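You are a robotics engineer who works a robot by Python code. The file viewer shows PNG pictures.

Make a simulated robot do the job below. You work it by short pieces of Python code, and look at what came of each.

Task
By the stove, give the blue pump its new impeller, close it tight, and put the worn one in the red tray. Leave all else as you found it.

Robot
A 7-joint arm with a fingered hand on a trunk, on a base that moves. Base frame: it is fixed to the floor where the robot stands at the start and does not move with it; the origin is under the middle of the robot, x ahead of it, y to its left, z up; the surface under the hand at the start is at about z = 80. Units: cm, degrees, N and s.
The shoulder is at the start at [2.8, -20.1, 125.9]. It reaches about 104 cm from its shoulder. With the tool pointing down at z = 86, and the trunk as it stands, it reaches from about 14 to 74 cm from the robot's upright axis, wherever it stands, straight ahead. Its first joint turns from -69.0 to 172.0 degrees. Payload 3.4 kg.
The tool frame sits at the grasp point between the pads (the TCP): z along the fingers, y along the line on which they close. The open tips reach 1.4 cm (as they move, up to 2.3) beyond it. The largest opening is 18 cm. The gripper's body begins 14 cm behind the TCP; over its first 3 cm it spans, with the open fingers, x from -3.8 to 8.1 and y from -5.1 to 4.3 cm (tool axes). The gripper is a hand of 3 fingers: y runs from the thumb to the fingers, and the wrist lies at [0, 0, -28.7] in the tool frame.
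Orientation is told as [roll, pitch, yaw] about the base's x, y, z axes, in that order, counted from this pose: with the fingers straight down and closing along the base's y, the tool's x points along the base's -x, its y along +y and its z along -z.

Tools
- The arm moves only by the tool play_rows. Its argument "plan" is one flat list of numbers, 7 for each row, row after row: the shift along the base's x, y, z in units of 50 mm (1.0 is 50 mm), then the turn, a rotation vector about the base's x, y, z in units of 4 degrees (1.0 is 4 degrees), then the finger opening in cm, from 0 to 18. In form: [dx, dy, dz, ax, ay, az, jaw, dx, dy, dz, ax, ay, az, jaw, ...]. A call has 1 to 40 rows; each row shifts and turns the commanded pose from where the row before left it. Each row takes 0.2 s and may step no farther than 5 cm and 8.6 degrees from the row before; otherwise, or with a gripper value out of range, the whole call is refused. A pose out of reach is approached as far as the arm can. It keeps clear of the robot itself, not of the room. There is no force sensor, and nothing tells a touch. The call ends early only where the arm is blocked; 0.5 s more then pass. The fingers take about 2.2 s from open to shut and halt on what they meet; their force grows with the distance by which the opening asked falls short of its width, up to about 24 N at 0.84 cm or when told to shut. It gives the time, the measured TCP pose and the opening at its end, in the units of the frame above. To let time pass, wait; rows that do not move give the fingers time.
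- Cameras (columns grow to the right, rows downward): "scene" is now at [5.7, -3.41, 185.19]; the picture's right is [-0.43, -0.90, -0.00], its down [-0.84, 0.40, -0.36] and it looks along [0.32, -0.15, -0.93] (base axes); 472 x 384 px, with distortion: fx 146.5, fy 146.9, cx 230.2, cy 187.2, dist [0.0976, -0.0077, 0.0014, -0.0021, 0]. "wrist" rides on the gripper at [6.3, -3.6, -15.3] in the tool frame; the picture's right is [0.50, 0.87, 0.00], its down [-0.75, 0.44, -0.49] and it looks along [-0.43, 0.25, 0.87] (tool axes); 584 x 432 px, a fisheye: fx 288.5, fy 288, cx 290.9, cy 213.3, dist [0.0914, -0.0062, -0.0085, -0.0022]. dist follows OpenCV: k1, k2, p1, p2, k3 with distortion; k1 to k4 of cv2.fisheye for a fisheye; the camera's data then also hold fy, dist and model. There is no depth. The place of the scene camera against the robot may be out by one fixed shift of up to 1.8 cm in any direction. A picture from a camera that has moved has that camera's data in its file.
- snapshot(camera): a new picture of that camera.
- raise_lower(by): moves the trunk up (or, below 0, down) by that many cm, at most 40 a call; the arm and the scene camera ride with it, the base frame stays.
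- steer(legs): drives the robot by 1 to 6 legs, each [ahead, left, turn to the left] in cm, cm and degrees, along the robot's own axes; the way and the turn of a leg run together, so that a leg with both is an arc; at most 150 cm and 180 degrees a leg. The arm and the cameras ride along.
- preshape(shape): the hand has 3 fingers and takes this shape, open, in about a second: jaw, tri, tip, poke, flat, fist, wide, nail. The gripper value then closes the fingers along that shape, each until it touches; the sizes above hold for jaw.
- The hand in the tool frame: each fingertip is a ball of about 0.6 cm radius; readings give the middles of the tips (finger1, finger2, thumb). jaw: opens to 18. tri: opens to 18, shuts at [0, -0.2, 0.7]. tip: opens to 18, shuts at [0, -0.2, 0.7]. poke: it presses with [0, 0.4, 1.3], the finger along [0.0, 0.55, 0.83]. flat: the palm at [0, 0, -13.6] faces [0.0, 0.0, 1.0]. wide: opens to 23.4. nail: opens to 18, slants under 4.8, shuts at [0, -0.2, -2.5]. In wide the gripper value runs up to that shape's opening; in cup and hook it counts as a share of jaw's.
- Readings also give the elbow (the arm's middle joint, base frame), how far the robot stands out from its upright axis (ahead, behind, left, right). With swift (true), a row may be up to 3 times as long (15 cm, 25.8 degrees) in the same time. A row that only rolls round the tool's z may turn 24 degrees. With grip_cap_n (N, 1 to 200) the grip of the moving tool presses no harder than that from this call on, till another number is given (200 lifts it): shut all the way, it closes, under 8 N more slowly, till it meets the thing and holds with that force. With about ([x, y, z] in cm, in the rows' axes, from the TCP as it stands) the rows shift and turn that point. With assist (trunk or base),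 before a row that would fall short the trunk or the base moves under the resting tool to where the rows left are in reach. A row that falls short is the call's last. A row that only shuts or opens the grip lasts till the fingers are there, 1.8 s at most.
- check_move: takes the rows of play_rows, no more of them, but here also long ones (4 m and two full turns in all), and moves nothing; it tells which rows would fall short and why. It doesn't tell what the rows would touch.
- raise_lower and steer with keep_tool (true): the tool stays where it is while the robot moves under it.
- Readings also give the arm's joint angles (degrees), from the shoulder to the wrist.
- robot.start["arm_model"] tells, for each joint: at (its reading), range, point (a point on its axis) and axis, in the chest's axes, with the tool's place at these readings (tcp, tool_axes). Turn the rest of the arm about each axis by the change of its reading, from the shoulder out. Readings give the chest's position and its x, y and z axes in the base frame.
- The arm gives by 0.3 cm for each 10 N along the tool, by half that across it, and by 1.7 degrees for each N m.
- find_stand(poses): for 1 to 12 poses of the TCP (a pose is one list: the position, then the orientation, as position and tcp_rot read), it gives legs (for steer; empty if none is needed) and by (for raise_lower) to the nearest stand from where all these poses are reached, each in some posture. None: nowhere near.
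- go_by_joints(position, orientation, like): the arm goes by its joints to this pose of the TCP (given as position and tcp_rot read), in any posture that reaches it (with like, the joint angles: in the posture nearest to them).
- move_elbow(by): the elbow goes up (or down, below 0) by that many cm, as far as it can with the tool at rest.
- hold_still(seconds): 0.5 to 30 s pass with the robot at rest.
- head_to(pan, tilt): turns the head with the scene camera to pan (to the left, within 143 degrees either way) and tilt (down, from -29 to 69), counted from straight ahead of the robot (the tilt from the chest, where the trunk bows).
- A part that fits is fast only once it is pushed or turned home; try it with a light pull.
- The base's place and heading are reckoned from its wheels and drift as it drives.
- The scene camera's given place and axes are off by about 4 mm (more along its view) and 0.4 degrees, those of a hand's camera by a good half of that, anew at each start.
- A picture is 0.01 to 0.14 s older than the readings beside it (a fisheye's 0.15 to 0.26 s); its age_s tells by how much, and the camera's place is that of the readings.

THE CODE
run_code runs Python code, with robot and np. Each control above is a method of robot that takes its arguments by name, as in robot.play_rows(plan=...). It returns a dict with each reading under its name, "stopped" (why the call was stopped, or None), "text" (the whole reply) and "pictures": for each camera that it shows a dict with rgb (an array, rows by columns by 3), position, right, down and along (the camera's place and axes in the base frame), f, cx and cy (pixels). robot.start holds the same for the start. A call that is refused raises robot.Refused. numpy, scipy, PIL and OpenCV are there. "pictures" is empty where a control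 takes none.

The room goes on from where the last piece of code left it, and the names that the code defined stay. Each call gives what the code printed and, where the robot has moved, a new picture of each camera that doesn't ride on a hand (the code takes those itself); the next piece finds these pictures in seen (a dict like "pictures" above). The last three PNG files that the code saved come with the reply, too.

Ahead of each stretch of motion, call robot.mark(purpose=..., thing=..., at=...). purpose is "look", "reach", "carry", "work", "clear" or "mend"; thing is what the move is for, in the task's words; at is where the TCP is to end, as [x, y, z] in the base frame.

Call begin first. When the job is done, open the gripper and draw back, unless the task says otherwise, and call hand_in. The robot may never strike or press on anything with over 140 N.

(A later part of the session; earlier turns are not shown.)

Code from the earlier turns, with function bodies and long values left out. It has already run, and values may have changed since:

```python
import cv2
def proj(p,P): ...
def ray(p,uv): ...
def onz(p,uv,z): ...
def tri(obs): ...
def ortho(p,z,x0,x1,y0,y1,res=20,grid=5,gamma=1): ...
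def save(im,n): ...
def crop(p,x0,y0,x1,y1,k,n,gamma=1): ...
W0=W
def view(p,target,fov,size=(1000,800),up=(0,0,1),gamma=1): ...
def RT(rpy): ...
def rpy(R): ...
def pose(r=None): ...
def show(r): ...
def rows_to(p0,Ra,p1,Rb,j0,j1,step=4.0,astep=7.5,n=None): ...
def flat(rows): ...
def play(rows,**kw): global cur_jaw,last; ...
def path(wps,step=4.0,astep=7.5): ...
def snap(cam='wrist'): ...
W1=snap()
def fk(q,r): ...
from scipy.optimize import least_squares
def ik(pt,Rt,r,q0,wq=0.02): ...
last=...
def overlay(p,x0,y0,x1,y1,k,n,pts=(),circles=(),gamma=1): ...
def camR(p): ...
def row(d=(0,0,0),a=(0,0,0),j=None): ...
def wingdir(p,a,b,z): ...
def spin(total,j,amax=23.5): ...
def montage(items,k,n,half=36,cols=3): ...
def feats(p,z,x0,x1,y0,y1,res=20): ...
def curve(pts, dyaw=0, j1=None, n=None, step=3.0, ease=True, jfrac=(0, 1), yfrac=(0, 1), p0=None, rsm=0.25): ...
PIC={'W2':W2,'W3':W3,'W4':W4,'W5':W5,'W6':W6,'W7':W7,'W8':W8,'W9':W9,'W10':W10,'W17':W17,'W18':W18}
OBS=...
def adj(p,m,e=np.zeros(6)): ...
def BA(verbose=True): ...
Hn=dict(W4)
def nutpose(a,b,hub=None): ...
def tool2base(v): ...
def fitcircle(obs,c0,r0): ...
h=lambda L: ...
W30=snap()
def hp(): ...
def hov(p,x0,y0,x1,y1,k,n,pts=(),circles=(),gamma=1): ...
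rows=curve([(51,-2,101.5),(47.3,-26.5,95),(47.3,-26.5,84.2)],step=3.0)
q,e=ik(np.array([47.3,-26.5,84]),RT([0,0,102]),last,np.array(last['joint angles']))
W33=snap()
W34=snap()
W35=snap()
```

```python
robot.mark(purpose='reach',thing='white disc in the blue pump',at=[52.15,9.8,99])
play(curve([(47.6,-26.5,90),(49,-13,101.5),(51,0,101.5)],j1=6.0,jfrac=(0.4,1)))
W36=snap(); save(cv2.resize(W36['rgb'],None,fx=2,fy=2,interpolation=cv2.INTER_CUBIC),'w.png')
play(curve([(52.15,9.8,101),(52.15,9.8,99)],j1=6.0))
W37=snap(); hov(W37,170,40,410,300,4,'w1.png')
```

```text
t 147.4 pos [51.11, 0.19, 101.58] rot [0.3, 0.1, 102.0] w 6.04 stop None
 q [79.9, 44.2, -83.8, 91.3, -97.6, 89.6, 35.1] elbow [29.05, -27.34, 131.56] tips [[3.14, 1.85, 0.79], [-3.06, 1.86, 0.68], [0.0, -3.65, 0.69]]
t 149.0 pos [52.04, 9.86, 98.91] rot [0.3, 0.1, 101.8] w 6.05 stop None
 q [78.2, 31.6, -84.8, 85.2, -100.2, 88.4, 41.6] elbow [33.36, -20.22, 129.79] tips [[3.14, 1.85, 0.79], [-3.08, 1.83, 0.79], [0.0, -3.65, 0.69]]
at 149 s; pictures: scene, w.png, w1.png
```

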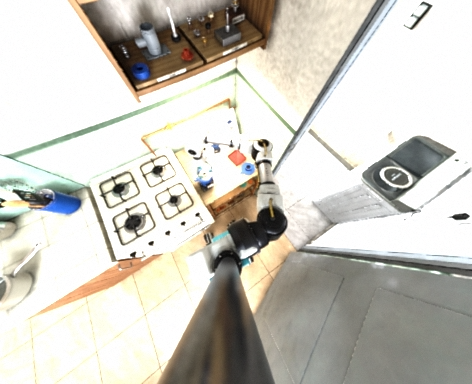

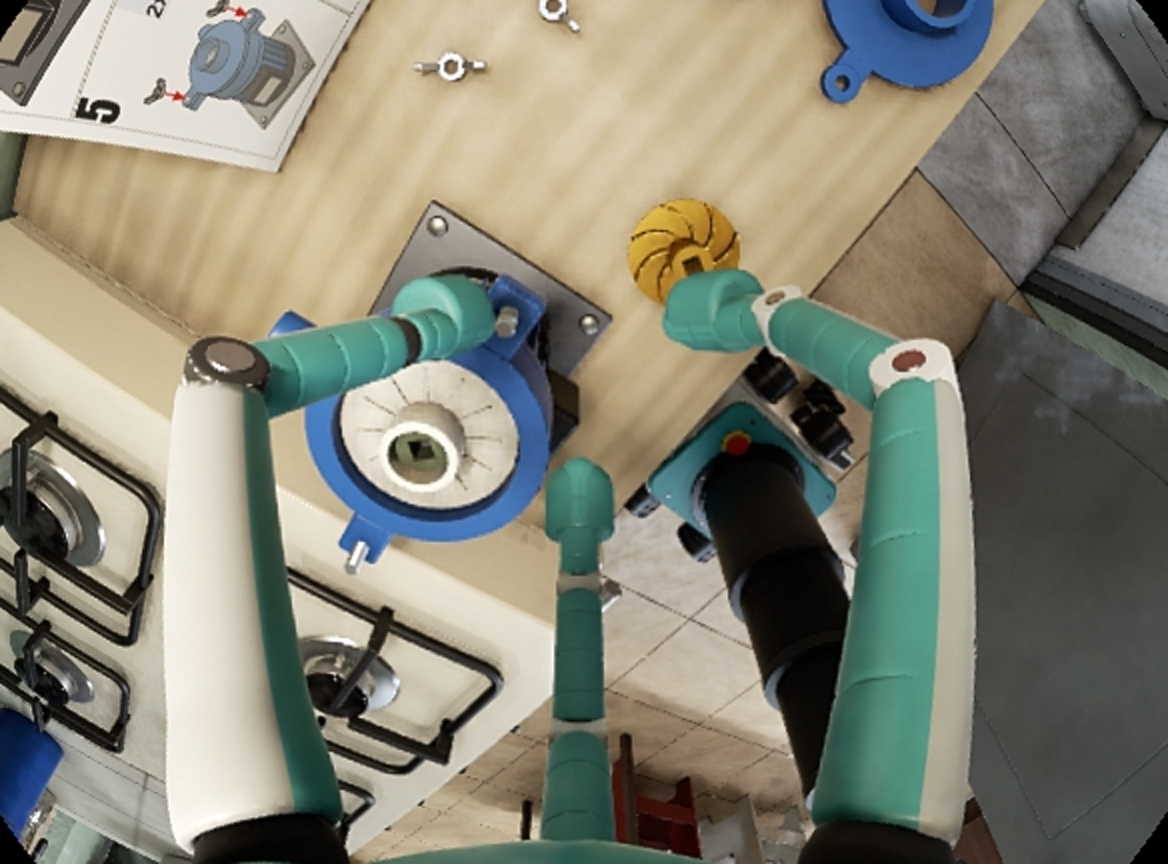

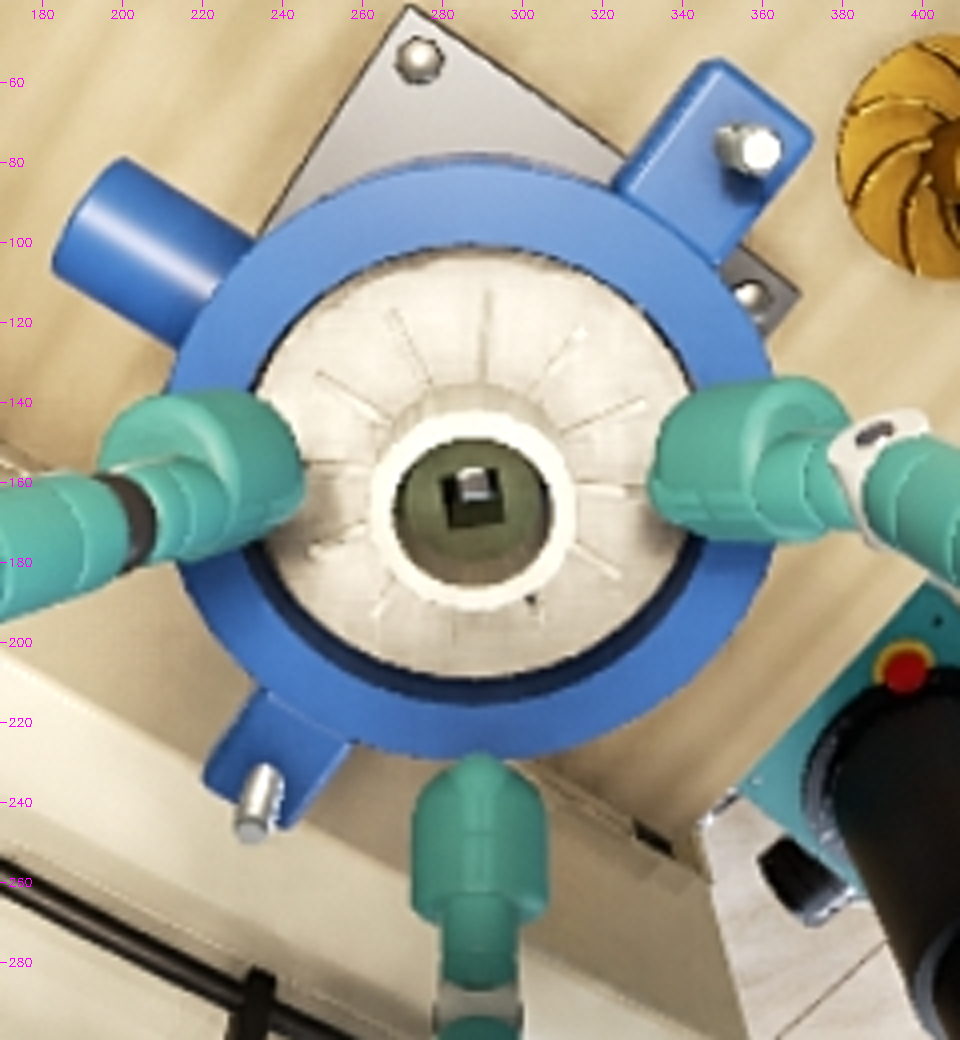

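```python
PIC.update(W30=W30,W36=W36,W37=W37)
OBS['studR'].update(W30=(360.8,84.5),W36=(253,162),W37=(358.5,77))
OBS['studL'].update(W30=(233.5,245.5),W36=(176.5,283.5),W37=(232,246.5))
OBS['plate'].update(W36=(305.5,161),W37=(369.5,112.7),W30=(369.5,116.7))
OBS['bolt1'].update(W36=(294.5,162),W37=(356.5,113.5))
OBS['imp'].update(W30=(419,87.3))
OBS['sheet'].update(W30=(184.5,24.5),W36=(138.5,85.5))
OBS['plate2']={'W30':(275.7,45),'W36':(216,100.3),'W37':(271.7,40.5),'W7':(229.5,107.5),'W6':(235.5,103)}
M,PT,CAM,ERR=BA(); H=adj(Hn,M)
crop(W36,145,150,285,290,7,'w.png',gamma=2)
crop(W37,220,90,360,230,7,'w1.png',gamma=2)
```

```text
mount [ 0.1  -0.04 -0.03  0.35  0.17 -0.1 ] +- [0.06 0.11 0.17 0.12 0.14 0.18] cost 47.367649338164085
imp [45.54 -4.13 82.89] [0.07 0.07 0.24] maxres 0.4
plate [46.17  2.09 80.38] [0.06 0.06 0.26] maxres 1.4
sheet [69.36  8.56 80.01] [0.11 0.1  0.29] maxres 0.8
tcorner [ 41.62 -41.02  80.1 ] [0.22 0.38 0.32] maxres 0.3
studR [53.11  1.98 95.54] [0.04 0.04 0.21] maxres 1.2
studL [51.24 17.52 95.35] [0.07 0.08 0.21] maxres 1.0
bolt1 [47.14  3.28 80.63] [0.06 0.06 0.26] maxres 1.1
plate2 [59.81  3.71 80.28] [0.07 0.07 0.39] maxres 0.4
at 149 s; pictures: w.png, w1.png
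```

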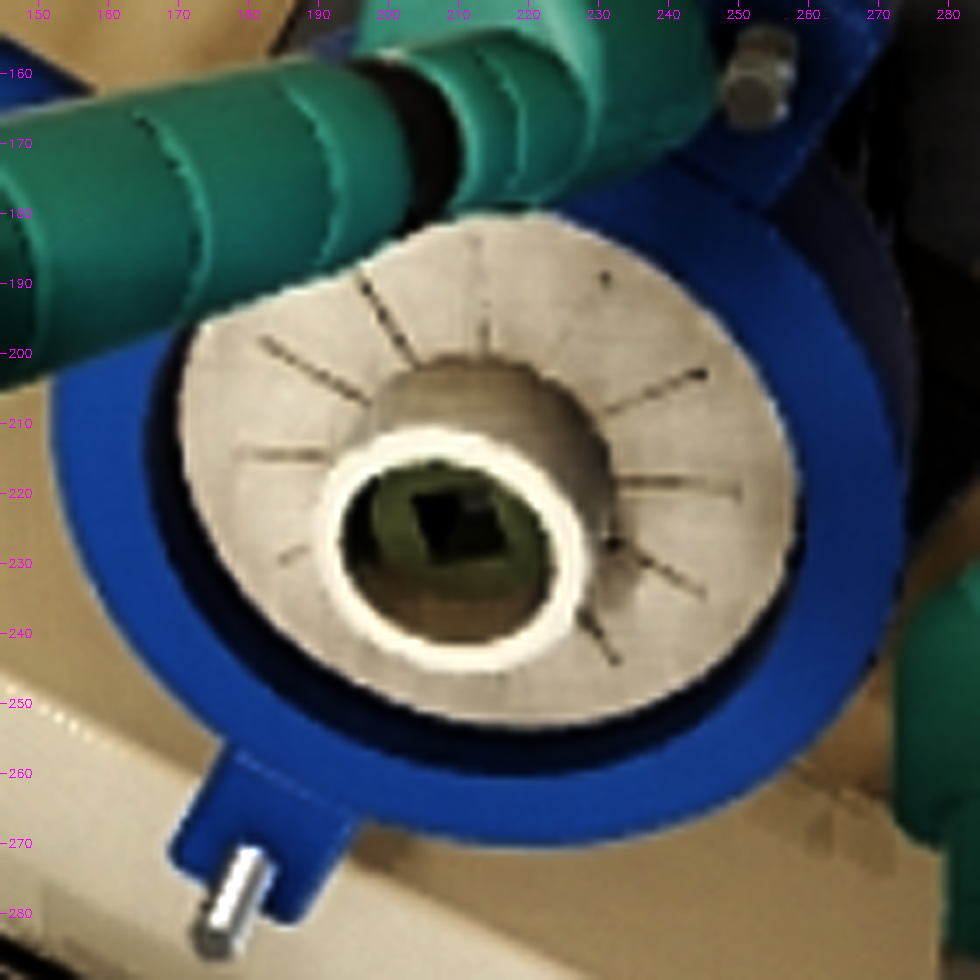

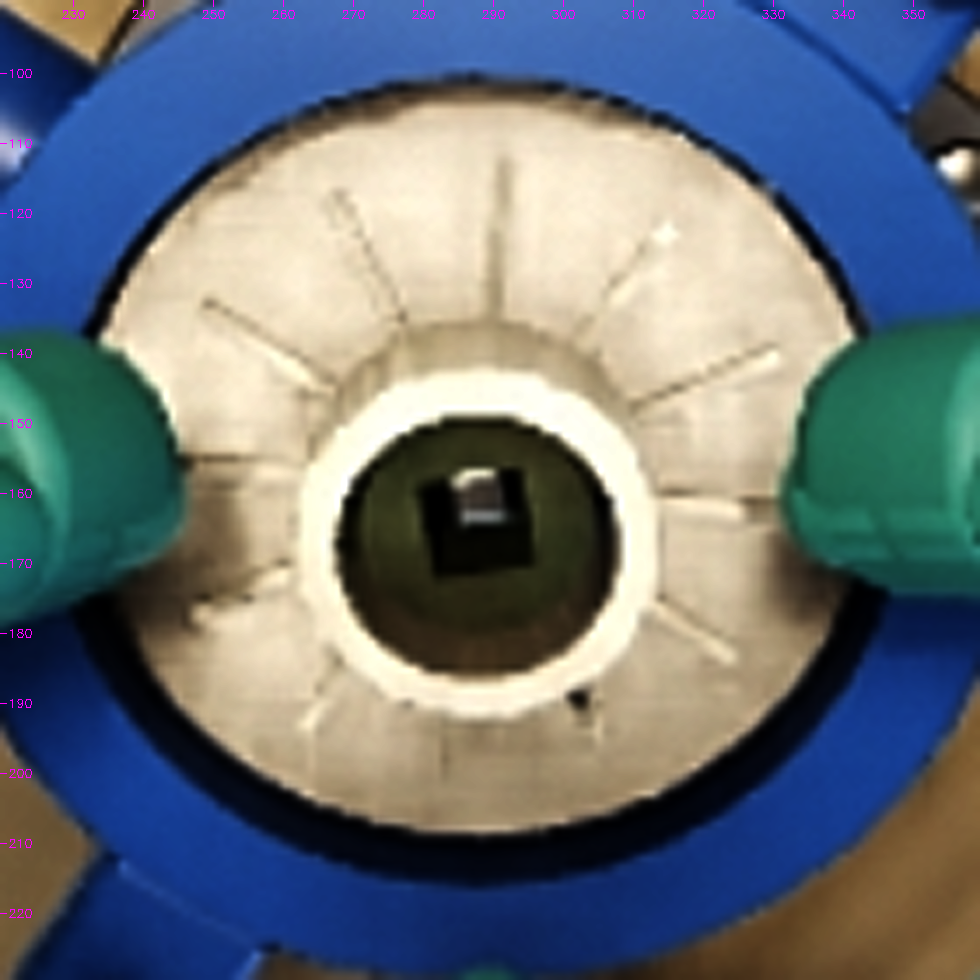

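```python
def cp(x0,y0,k,L): return np.array(L,float)/k+[x0,y0]-0.5
a=lambda L:cp(145,150,7,L); b=lambda L:cp(220,90,7,L)
c36,c37=CAM['W36'],CAM['W37']
print('collar top in',fitcircle([(c36,a([(340,535),(430,460),(553,565),(465,645),(370,600),(520,495)])),(c37,b([(335,545),(480,415),(621,545),(480,675),(380,450),(580,640)]))],[52.1,9.8,94],1.5))
print('collar top out',fitcircle([(c36,a([(316,530),(430,428),(586,570),(470,672)])),(c37,b([(300,545),(480,368),(658,545),(480,716)]))],[52.1,9.8,94],1.5))
print('collar base',fitcircle([(c36,a([(415,365),(485,355),(550,378),(604,415+25),(615,485),(370,405)])),(c37,b([(405,333),(495,320),(585,350),(632,410),(335,397)]))],[52.1,9.8,93],1.8))
print('disc edge',fitcircle([(c36,a([(180,400),(230,575),(350,680),(530,730),(720,670),(797,490)])),(c37,b([(480,835),(250,755),(700,765),(150,640),(830,620)]))],[52.1,9.8,93],4.5))
print('rim in',fitcircle([(c36,a([(143,430),(220,630),(520,776),(720,715),(700,300),(580,225)])),(c37,b([(480,884),(480,75),(200,780),(760,785),(200,183),(770,190)]))],[52.1,9.8,93],4.5))
print('worn bore',[tri([(c36,a([u])[0]),(c37,b([v])[0])]) for u,v in [((435,565),(437,577)),((510,553),(533,568)),((412,495),(420,483))]])
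print('ribs',[tri([(c36,a([u])[0]),(c37,b([v])[0])]) for u,v in [((262,341),(205,302)),((705,373),(780,355)),((705,595),(735,660))]])
```

```text
collar top in (array([52.26,  9.56, 95.23,  1.4 ]), np.float64(0.05))
collar top out (array([52.24,  9.57, 95.18,  1.82]), np.float64(0.05))
collar base (array([52.27,  9.53, 93.11,  1.81]), np.float64(0.05))
disc edge (array([52.28,  9.43, 93.37,  4.28]), np.float64(0.1))
rim in (array([52.2 ,  9.58, 93.99,  4.51]), np.float64(0.13))
worn bore [(array([52.19822028, 10.26515663, 94.55810931]), [array([0.1, 0.1]), array([-0.1, -0.2])]), (array([51.47393655,  9.59262632, 94.30944715]), [array([0.2, 0.3]), array([-0.3, -0.4])]), (array([53.00161382,  9.62737072, 94.47140789]), [array([0.3, 0.3]), array([-0.3, -0.4])])]
ribs [(array([55.74751654, 10.00535785, 92.96597488]), [array([0.2, 0.2]), array([-0.2, -0.3])]), (array([50.83937079,  6.34137116, 93.04167523]), [array([0.4, 0.5]), array([-0.5, -0.7])]), (array([48.64007228,  9.24054282, 92.88963909]), [array([0.4, 0.6]), array([-0.5, -0.8])])]
at 149 s; pictures: none, as the robot has not moved
```

```python
c=onz(H,[(288.0,167.3)],4.2)[0];print(c)
d=tool2base([c[0],c[1],0]);d[2]=0;print(d)
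robot.mark(purpose='reach',thing='white disc in the blue pump',at=list(np.round(pose()[0]+d+[0,0,-4.4],2)))
play([row(d*.6+[0,0,-1.3],j=5.6),row(d*.4+[0,0,-1.6],j=5.2),row((0,0,-1.0),j=5.0),row((0,0,-0.5),j=5.0)])
W38=snap(); hov(W38,200,90,380,270,5,'w1.png',circles=[((0,0,-0.2),1.86)])
```

```text
[ 0.17060125 -0.15353606  4.2       ]
[ 0.18517689 -0.13560003  0.        ]
t 150.3 pos [52.21, 9.65, 94.57] rot [0.3, 0.0, 101.9] w 4.89 stop None
 q [75.0, 31.0, -86.1, 83.1, -102.6, 84.9, 40.6] elbow [33.03, -19.96, 127.63] tips [[2.71, 1.67, 0.73], [-2.7, 1.57, 0.68], [-0.04, -3.12, 0.83]]
at 150 s; pictures: scene, w1.png
```

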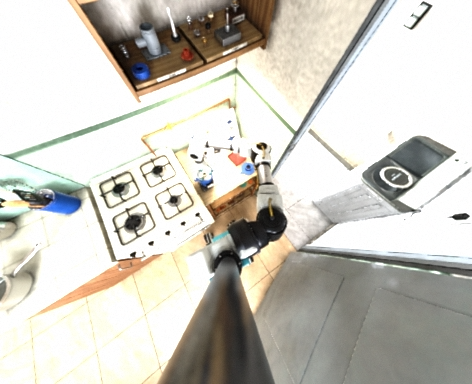

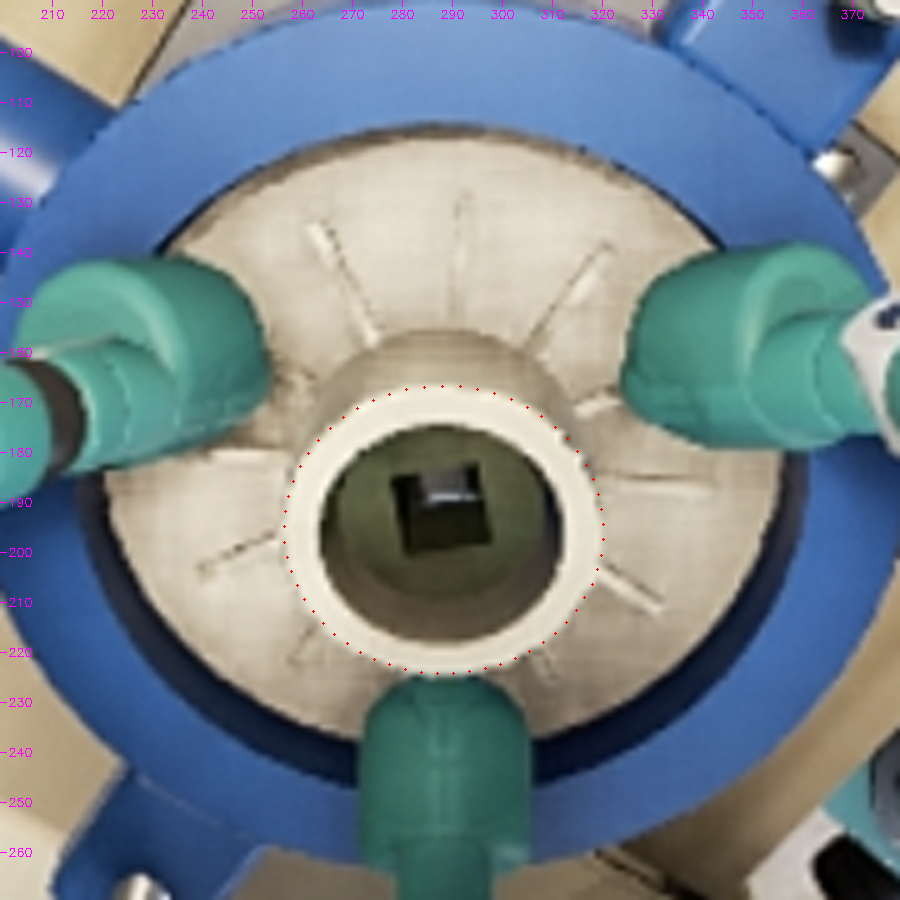

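```python
play([row(j=0)],grip_cap_n=10)
W39=snap();P39=pose()
robot.mark(purpose='carry',thing='white disc of the blue pump',at=[52.2,9.7,100])
play([row((0,0,z),j=0) for z in (0.4,0.6,0.8,0.8,1.0,1.2,1.2)])
W40=snap(); montage([(W39,(288,180)),(W40,(288,180))],3,'w1.png',half=120,cols=2)
```

```text
t 151.7 pos [52.24, 9.63, 94.57] rot [0.3, 0.0, 101.9] w 3.31 stop None
 q [75.0, 31.0, -86.1, 83.2, -102.6, 84.9, 40.6] elbow [33.03, -19.96, 127.63] tips [[1.94, 1.15, 0.7], [-2.06, 1.21, 0.79], [0.06, -2.05, 0.63]]
t 153.6 pos [52.1, 9.67, 100.33] rot [0.2, 0.0, 101.9] w 3.29 stop None
 q [80.1, 31.9, -85.2, 85.6, -98.7, 89.1, 41.8] elbow [33.56, -20.42, 130.59] tips [[1.94, 1.15, 0.7], [-2.06, 1.21, 0.79], [0.06, -1.99, 0.61]]
at 154 s; pictures: scene, w1.png
```

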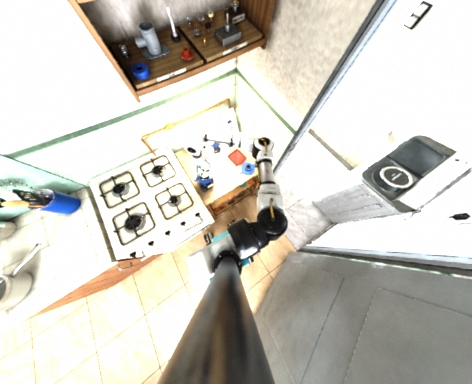

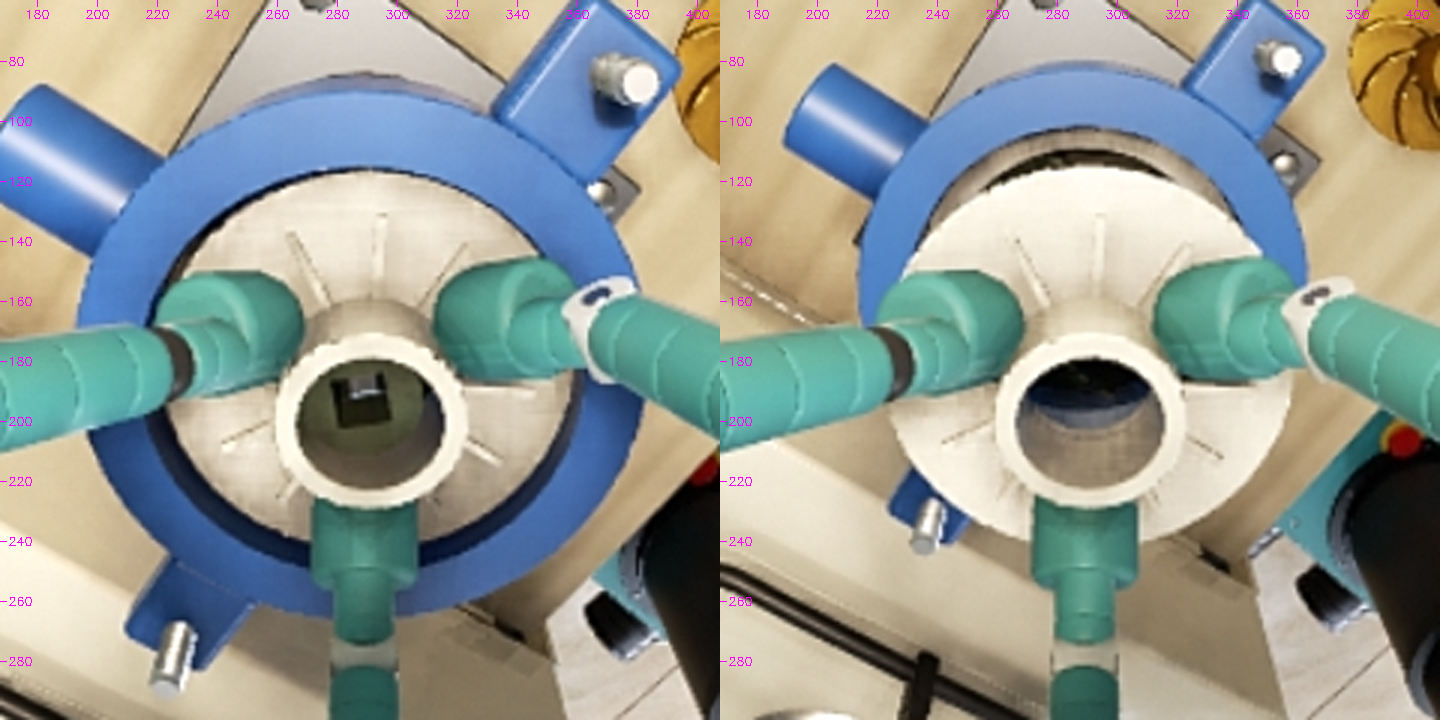

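```python
rows=curve([(52.5,-4,100.5),(53.5,-11.8,94),(53.5,-11.8,83.8)],step=3.0)
robot.mark(purpose='carry',thing='white disc of the blue pump',at=[53.5,-11.8,82.5])
play(rows)
W41=snap(); save(cv2.resize(W41['rgb'],None,fx=2,fy=2,interpolation=cv2.INTER_CUBIC),'w.png')
```

```text
t 156.8 pos [53.64, -11.94, 83.96] rot [0.3, 0.0, 101.9] w 3.26 stop None
 q [67.0, 48.5, -88.0, 73.9, -101.2, 71.3, 15.4] elbow [25.41, -29.74, 125.13] tips [[1.9, 1.27, 0.74], [-2.16, 1.3, 0.66], [0.06, -1.99, 0.61]]
at 157 s; pictures: scene, w.png
```

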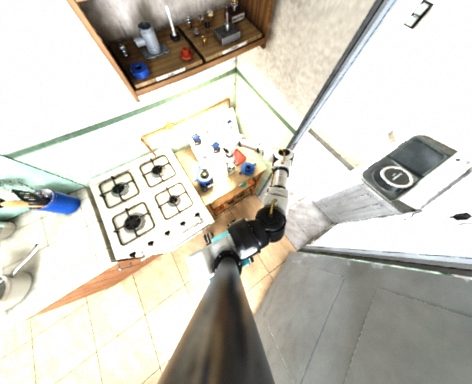

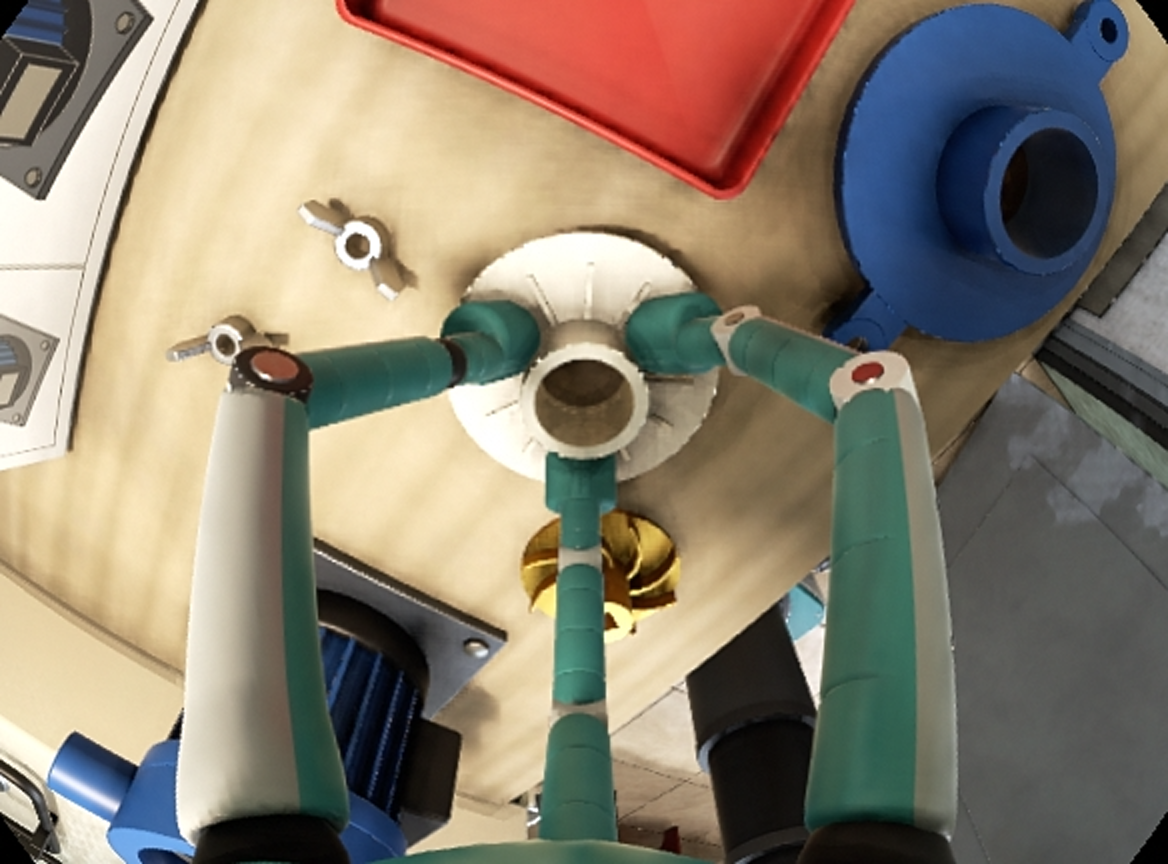

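```python
play([row((0,0,-0.7),j=0),row((0,0,-0.45),j=0),row((0,0,-0.25),j=0),row((0,0,-0.1),j=0),row(j=0)])
W42=snap()
robot.mark(purpose='clear',thing='white disc of the blue pump',at=[53.6,-11.9,88])
play([row(j=5.0)])
W43=snap(); montage([(W42,(288,180)),(W43,(288,180))],4,'w1.png',half=90,cols=2)
```

```text
t 158.5 pos [53.61, -11.81, 82.29] rot [0.2, 0.0, 101.9] w 3.19 stop None
 q [65.7, 47.7, -88.2, 72.6, -101.6, 69.9, 15.1] elbow [25.32, -28.94, 124.5] tips [[1.9, 1.27, 0.74], [-2.05, 1.23, 0.76], [-0.02, -2.12, 0.69]]
t 159.7 pos [53.61, -11.81, 82.32] rot [0.2, 0.0, 101.9] w 5.02 stop None
 q [65.8, 47.8, -88.2, 72.6, -101.6, 69.9, 15.0] elbow [25.32, -28.94, 124.5] tips [[2.72, 1.56, 0.71], [-2.8, 1.61, 0.67], [0.05, -3.11, 0.74]]
at 160 s; pictures: scene, w1.png
```

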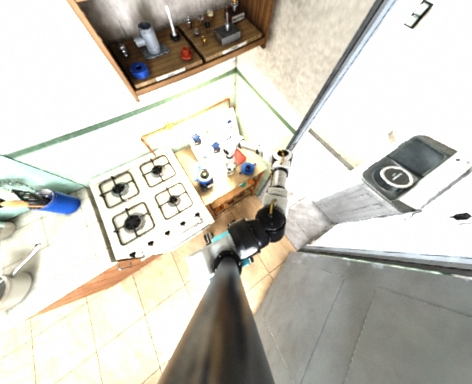

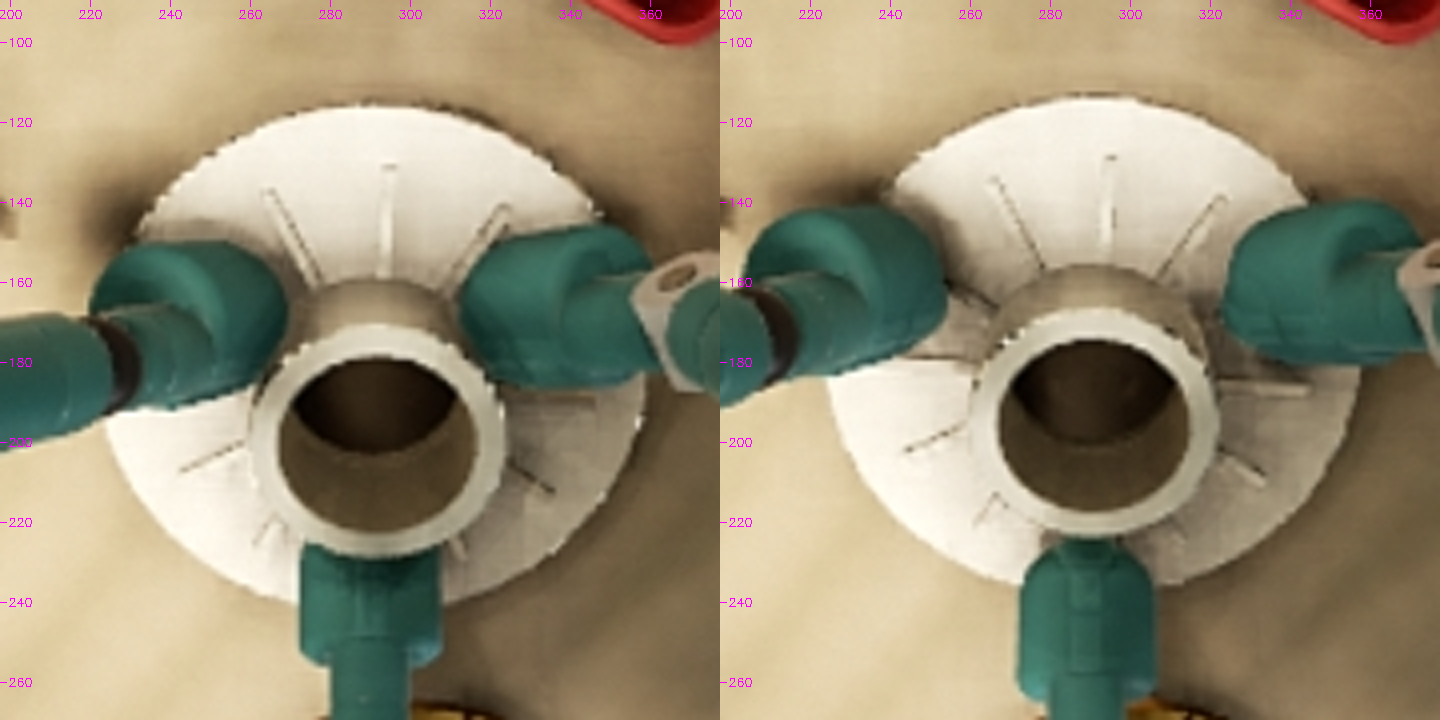

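```python
robot.mark(purpose='reach',thing='worn impeller',at=[52.2,9.7,94.0])
play(curve([(53.6,-11.8,90),(53,-7,100),(52.2,9.7,100.5),(52.2,9.7,97.5)],j1=4.0,jfrac=(0.4,1)))
W44=snap(); hov(W44,200,80,380,260,5,'w1.png',gamma=0.6)
```

```text
t 163.2 pos [52.27, 9.56, 97.52] rot [0.3, 0.1, 101.9] w 3.96 stop None
 q [77.3, 31.4, -85.2, 84.4, -100.9, 87.4, 41.1] elbow [33.15, -19.77, 128.84] tips [[2.27, 1.25, 0.7], [-2.3, 1.3, 0.73], [0.04, -2.75, 0.8]]
at 163 s; pictures: scene, w1.png
```

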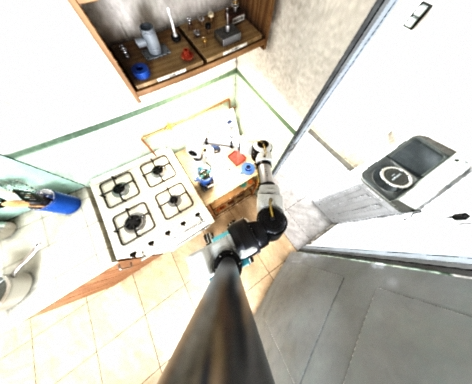

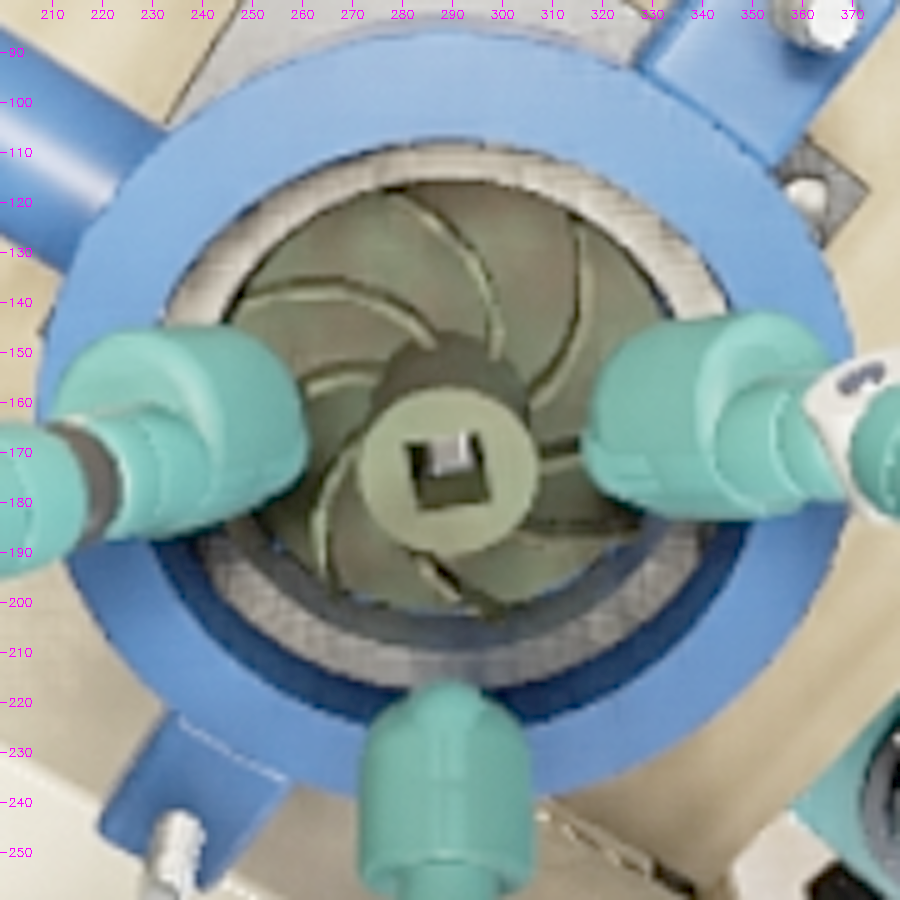

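```python
print('new hub',fitcircle([(CAM['W18'],cp(205,305,10,[(336,645),(595,655),(475,718),(460,585)])),(adj(W0,M),cp(280,145,9,[(375,545),(607,540),(495,440),(485,655)]))],[45.5,-4.1,82.9],1.2))
for n,L in [('W18',cp(205,305,10,[(336,645),(595,655),(475,718),(460,585)]))]:
    print(np.linalg.norm(onz(CAM[n],L,82.9)[:,:2]-PT['imp'][:2],axis=1))
print('W0',np.linalg.norm(np.diff(onz(adj(W0,M),cp(280,145,9,[(375,545),(607,540)]),82.9),axis=0))/2)
def sq(p,corners,z):
    X=onz(p,corners,z)[:,:2];c=X.mean(0);d=X-c
    a=np.angle(np.sum((d[:,0]+1j*d[:,1])**4))/4
    return c.round(2),round((np.degrees(a)-45)%90,1),round(np.linalg.norm(d,axis=1).mean()*2**.5,2)
print('new W0',sq(adj(W0,M),cp(280,145,9,[(426,542),(508,487),(558,561),(477,608)]),82.9))
print('new W1',sq(adj(W1,M),cp(320,50,9,[(388,513),(466,468),(508,537),(432,578)]),82.9))
print('new W18',sq(CAM['W18'],cp(205,305,10,[(390,657),(448,616),(540,655),(484,694)]),82.9))
hov(W44,264,148,314,198,18,'w1.png',gamma=0.6)
crop(W38,264,168,314,218,18,'w2.png',gamma=0.6)
```

```text
new hub (array([45.53, -4.29, 82.86,  1.26]), np.float64(0.19))
[1.23565097 1.23581344 1.2211359  1.25598561]
W0 1.2449082483081801
new W0 (array([45.54, -4.45]), np.float64(66.2), np.float64(1.04))
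new W1 (array([45.81, -4.45]), np.float64(67.7), np.float64(1.04))
new W18 (array([45.52, -4.13]), np.float64(65.1), np.float64(1.03))
at 163 s; pictures: w1.png, w2.png
```

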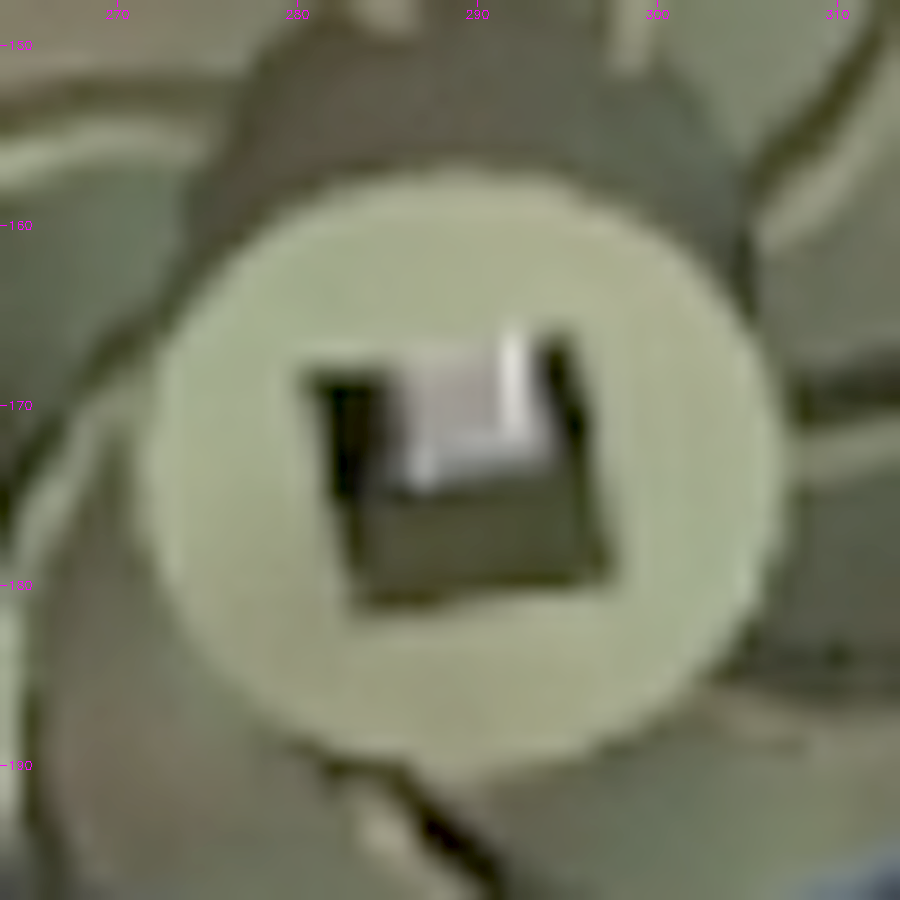

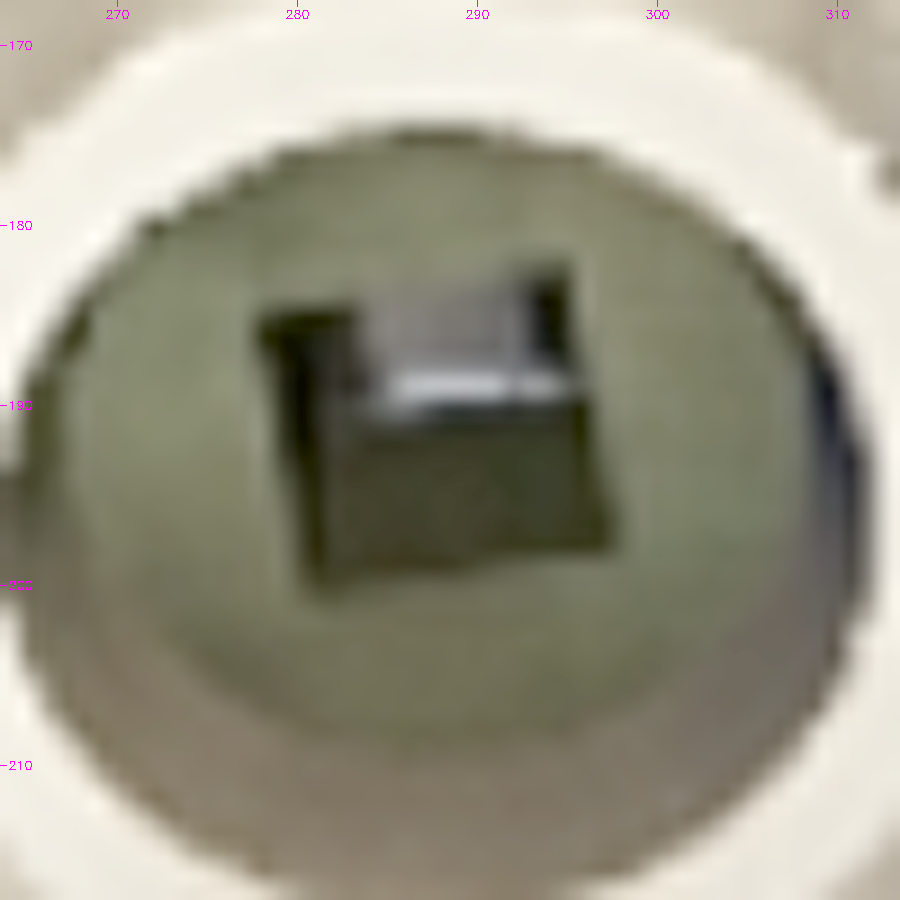

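```python
def circ_hand(uv,r):
    s=least_squares(lambda x:np.linalg.norm(onz(H,uv,x[2])[:,:2]-x[:2],axis=1)-r,[0,0,2]); return s.x
c=circ_hand(cp(264,148,18,[(138,470),(790,470),(462,170),(470,770),(230,255),(700,680),(700,262),(235,690)]),1.24);print(c)
print('worn W44',sq(adj(W44,M),cp(264,148,18,[(303,368),(571,325),(616,582),(355,617)]),94.2))
print('worn W38',sq(adj(W38,M),cp(264,168,18,[(253,317),(567,258),(620,548),(310,602)]),94.2))
print('hand',sq(H,cp(264,148,18,[(303,368),(571,325),(616,582),(355,617)]),c[2]))
```

```text
[ 0.11084643 -0.01460532  3.18297904]
worn W44 (array([52.3 ,  9.55]), np.float64(51.4), np.float64(1.04))
worn W38 (array([52.2 ,  9.49]), np.float64(52.5), np.float64(1.06))
hand (array([ 0.12, -0.03]), np.float64(50.4), np.float64(1.03))
at 163 s; pictures: none, as the robot has not moved
```

```python
d=tool2base([0.11,-0.02,0]);d[2]=0
play([row(d+[0,0,-1.5],j=4.0),row((0,0,-1.2),j=3.8),row((0,0,-0.6),j=3.6),row(j=0)],grip_cap_n=12)
W45=snap();P45=pose()
robot.mark(purpose='work',thing='worn impeller',at=[52.25,9.65,99.5])
play([row((0,0,z),j=0) for z in (0.3,0.5,0.6,0.6,0.8,0.8,0.8,0.8)])
W46=snap(); montage([(W45,(288,180)),(W46,(288,180))],3,'w1.png',half=120,cols=2)
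```

```text
t 165.4 pos [52.2, 9.52, 94.24] rot [0.3, 0.1, 101.8] w 2.24 stop None
 q [74.8, 31.2, -86.2, 83.2, -102.8, 84.6, 40.5] elbow [33.12, -20.27, 127.4] tips [[1.21, 0.73, 0.69], [-1.52, 0.94, 0.75], [0.1, -1.74, 0.66]]
t 167.6 pos [52.21, 9.56, 99.57] rot [0.3, 0.1, 101.8] w 2.08 stop None
 q [78.6, 31.9, -84.2, 85.3, -99.9, 89.2, 41.4] elbow [33.2, -20.67, 130.03] tips [[1.25, 0.66, 0.66], [-1.52, 0.94, 0.75], [0.1, -1.74, 0.66]]
at 168 s; pictures: scene, w1.png
```

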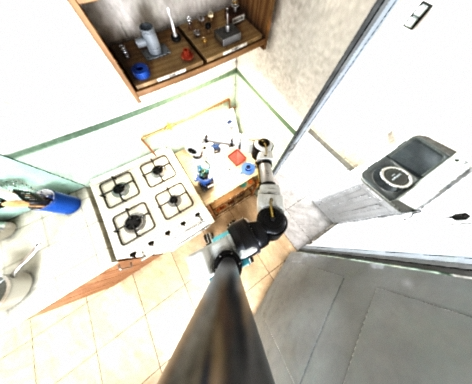

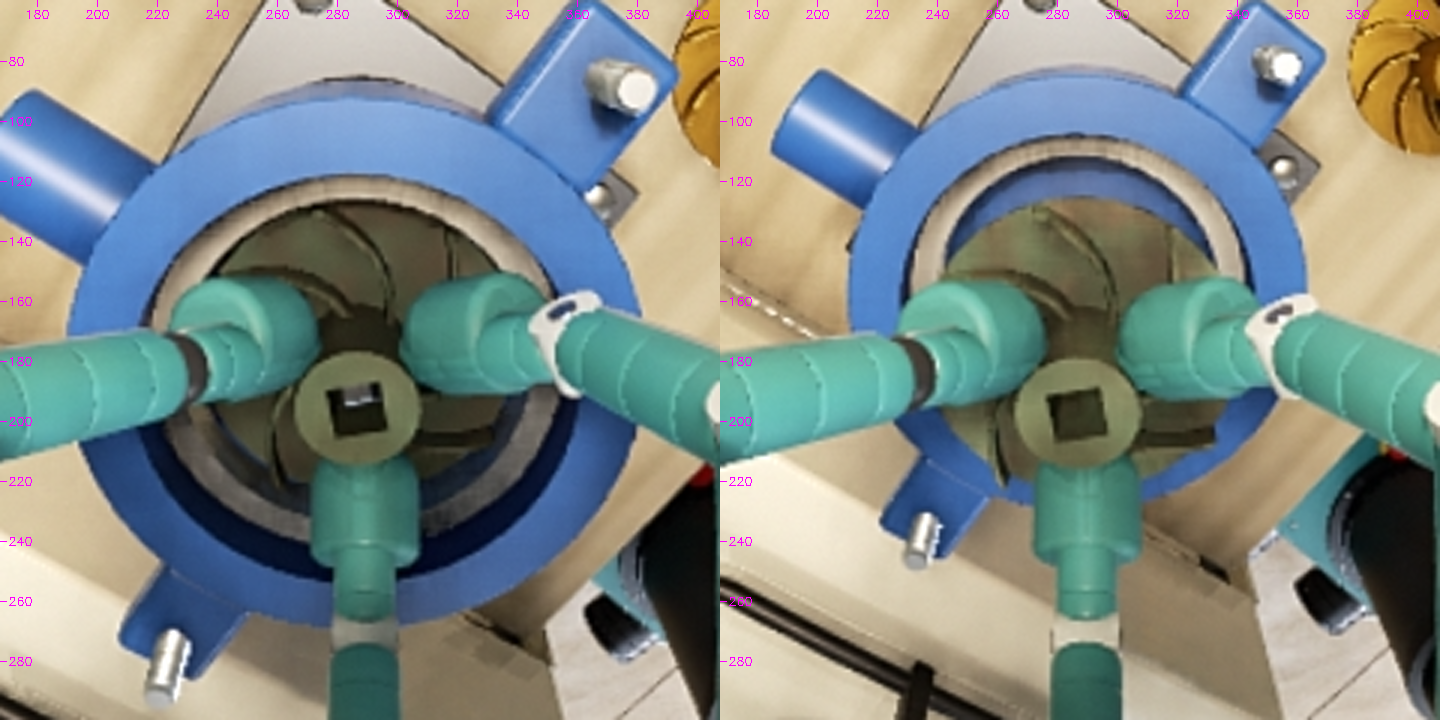

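```python
robot.mark(purpose='carry',thing='worn impeller',at=[61.5,-22,83])
play(curve([(52.5,7,101),(54,0,101)],step=3.0))
W47=snap(); save(cv2.resize(W47['rgb'],None,fx=2,fy=2,interpolation=cv2.INTER_CUBIC),'w1.png')
rows=curve([(57,-9,100),(61.5,-22,92),(61.5,-22,84.6)],step=3.0)
print(robot.check_move(plan=flat(rows))['text'])
play(rows)
W48=snap(); save(cv2.resize(W48['rgb'],None,fx=2,fy=2,interpolation=cv2.INTER_CUBIC),'w.png')
```

```text
t 169.5 pos [53.93, -0.01, 101.13] rot [0.3, 0.1, 101.8] w 2.07 stop None
 q [80.8, 41.9, -84.4, 85.1, -97.2, 89.0, 31.2] elbow [30.1, -26.09, 131.4] tips [[1.1, 0.81, 0.67], [-1.6, 0.94, 0.87], [0.1, -1.74, 0.66]]
every row is in reach
fingertips at the last pose, as now bent (base frame): [[61.0, -23.2, 83.8], [60.3, -20.6, 83.6], [63.1, -21.7, 83.7]]
t 172.6 pos [61.66, -22.08, 84.55] rot [0.1, 0.1, 102.0] w 2.06 stop None
 q [67.7, 43.0, -83.2, 46.3, -96.4, 72.4, -8.3] elbow [27.76, -26.78, 124.87] tips [[1.1, 0.81, 0.67], [-1.48, 0.9, 0.66], [0.1, -1.74, 0.66]]
at 173 s; pictures: scene, w1.png, w.png
```

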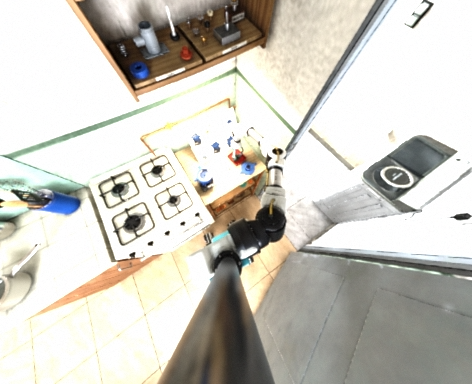

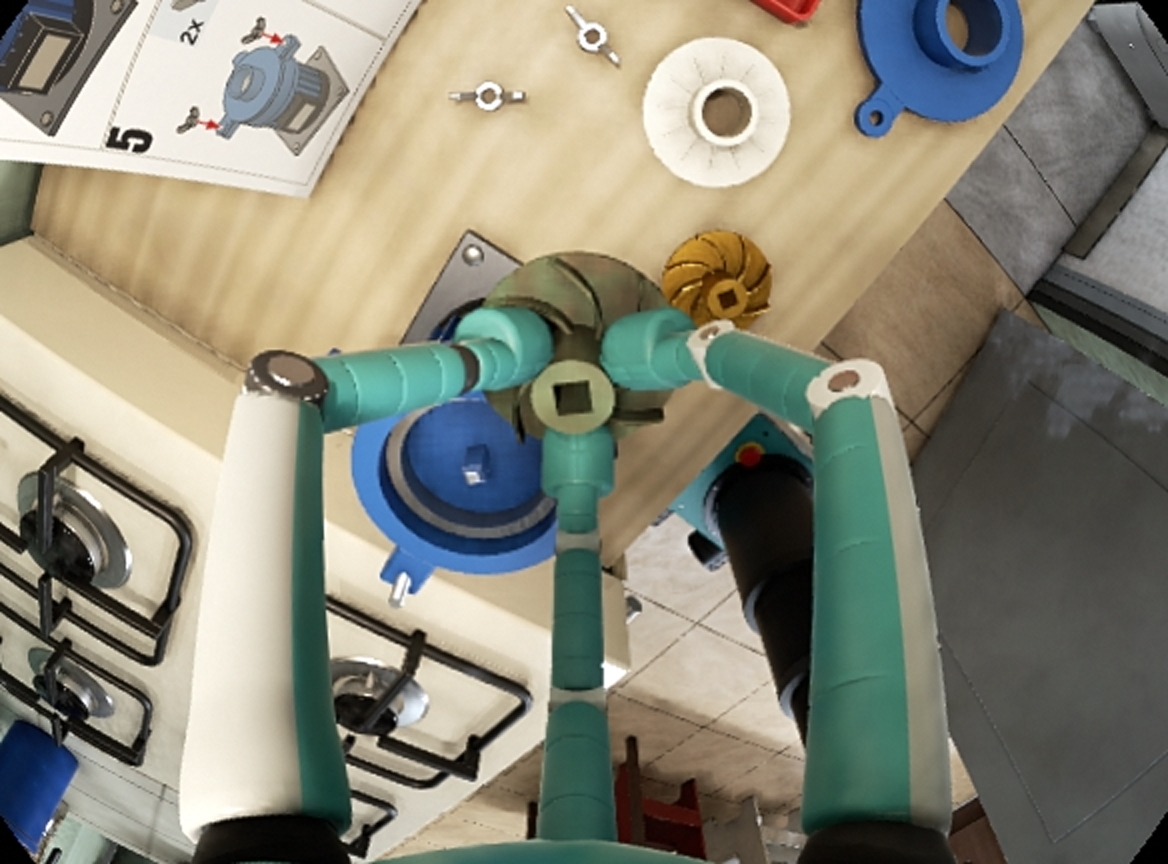

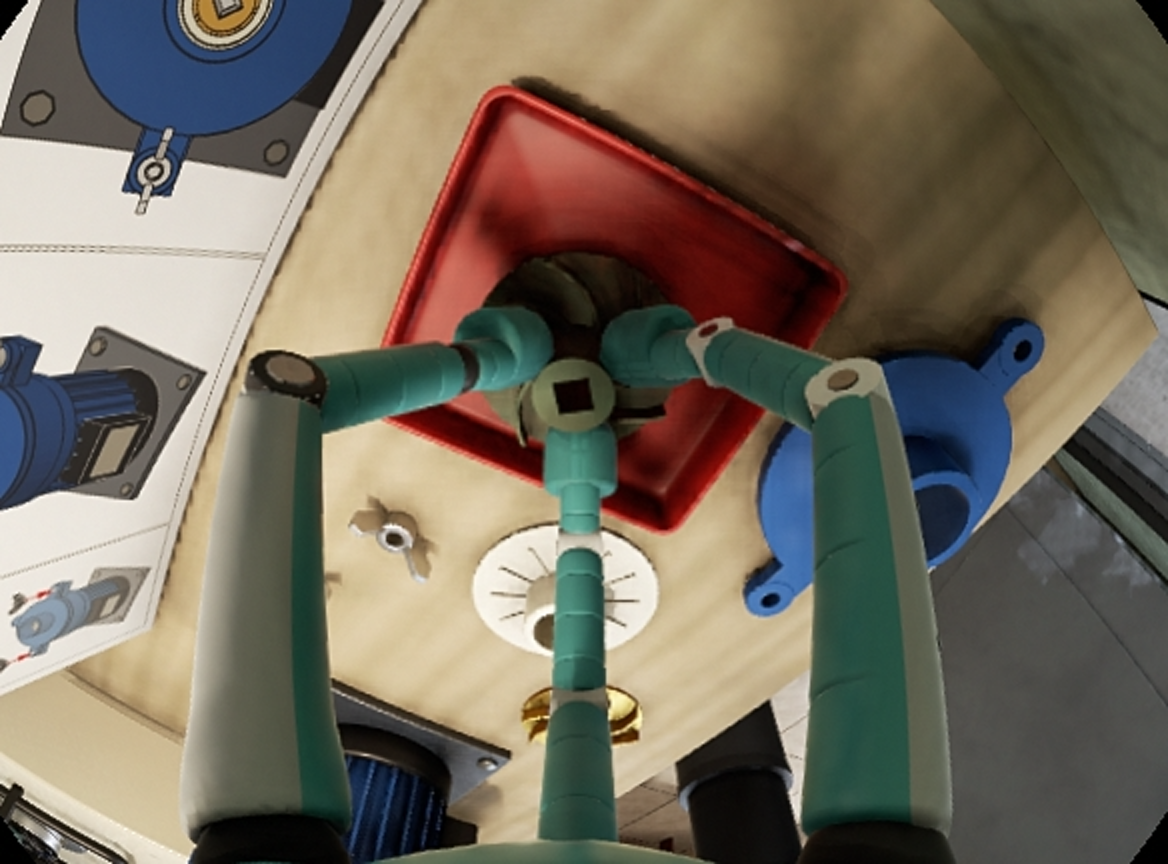

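```python
play([row((0,0,-0.7),j=0),row((0,0,-0.5),j=0),row((0,0,-0.25),j=0),row((0,0,-0.1),j=0),row(j=0)])
W49=snap()
robot.mark(purpose='clear',thing='worn impeller',at=[61.6,-22,88])
play([row(j=4.0)])
W50=snap(); montage([(W49,(288,180)),(W50,(288,180))],4,'w1.png',half=90,cols=2)
crop(W47,205,200,270,265,14,'w2.png',gamma=0.7)
```

```text
t 173.8 pos [61.74, -21.93, 83.27] rot [-0.1, -0.1, 101.9] w 2.09 stop None
 q [66.7, 42.0, -83.0, 44.3, -96.2, 71.2, -9.4] elbow [28.1, -26.26, 124.38] tips [[1.23, 0.8, 0.61], [-1.48, 0.9, 0.66], [0.1, -1.74, 0.66]]
t 175.5 pos [61.73, -21.93, 82.75] rot [0.1, 0.3, 102.0] w 3.58 stop None
 q [66.3, 41.9, -83.1, 44.3, -96.3, 70.9, -9.3] elbow [27.63, -26.3, 123.86] tips [[1.63, 0.89, 0.57], [-1.69, 1.0, 0.48], [-0.07, -2.0, 0.63]]
at 175 s; pictures: scene, w1.png, w2.png
```

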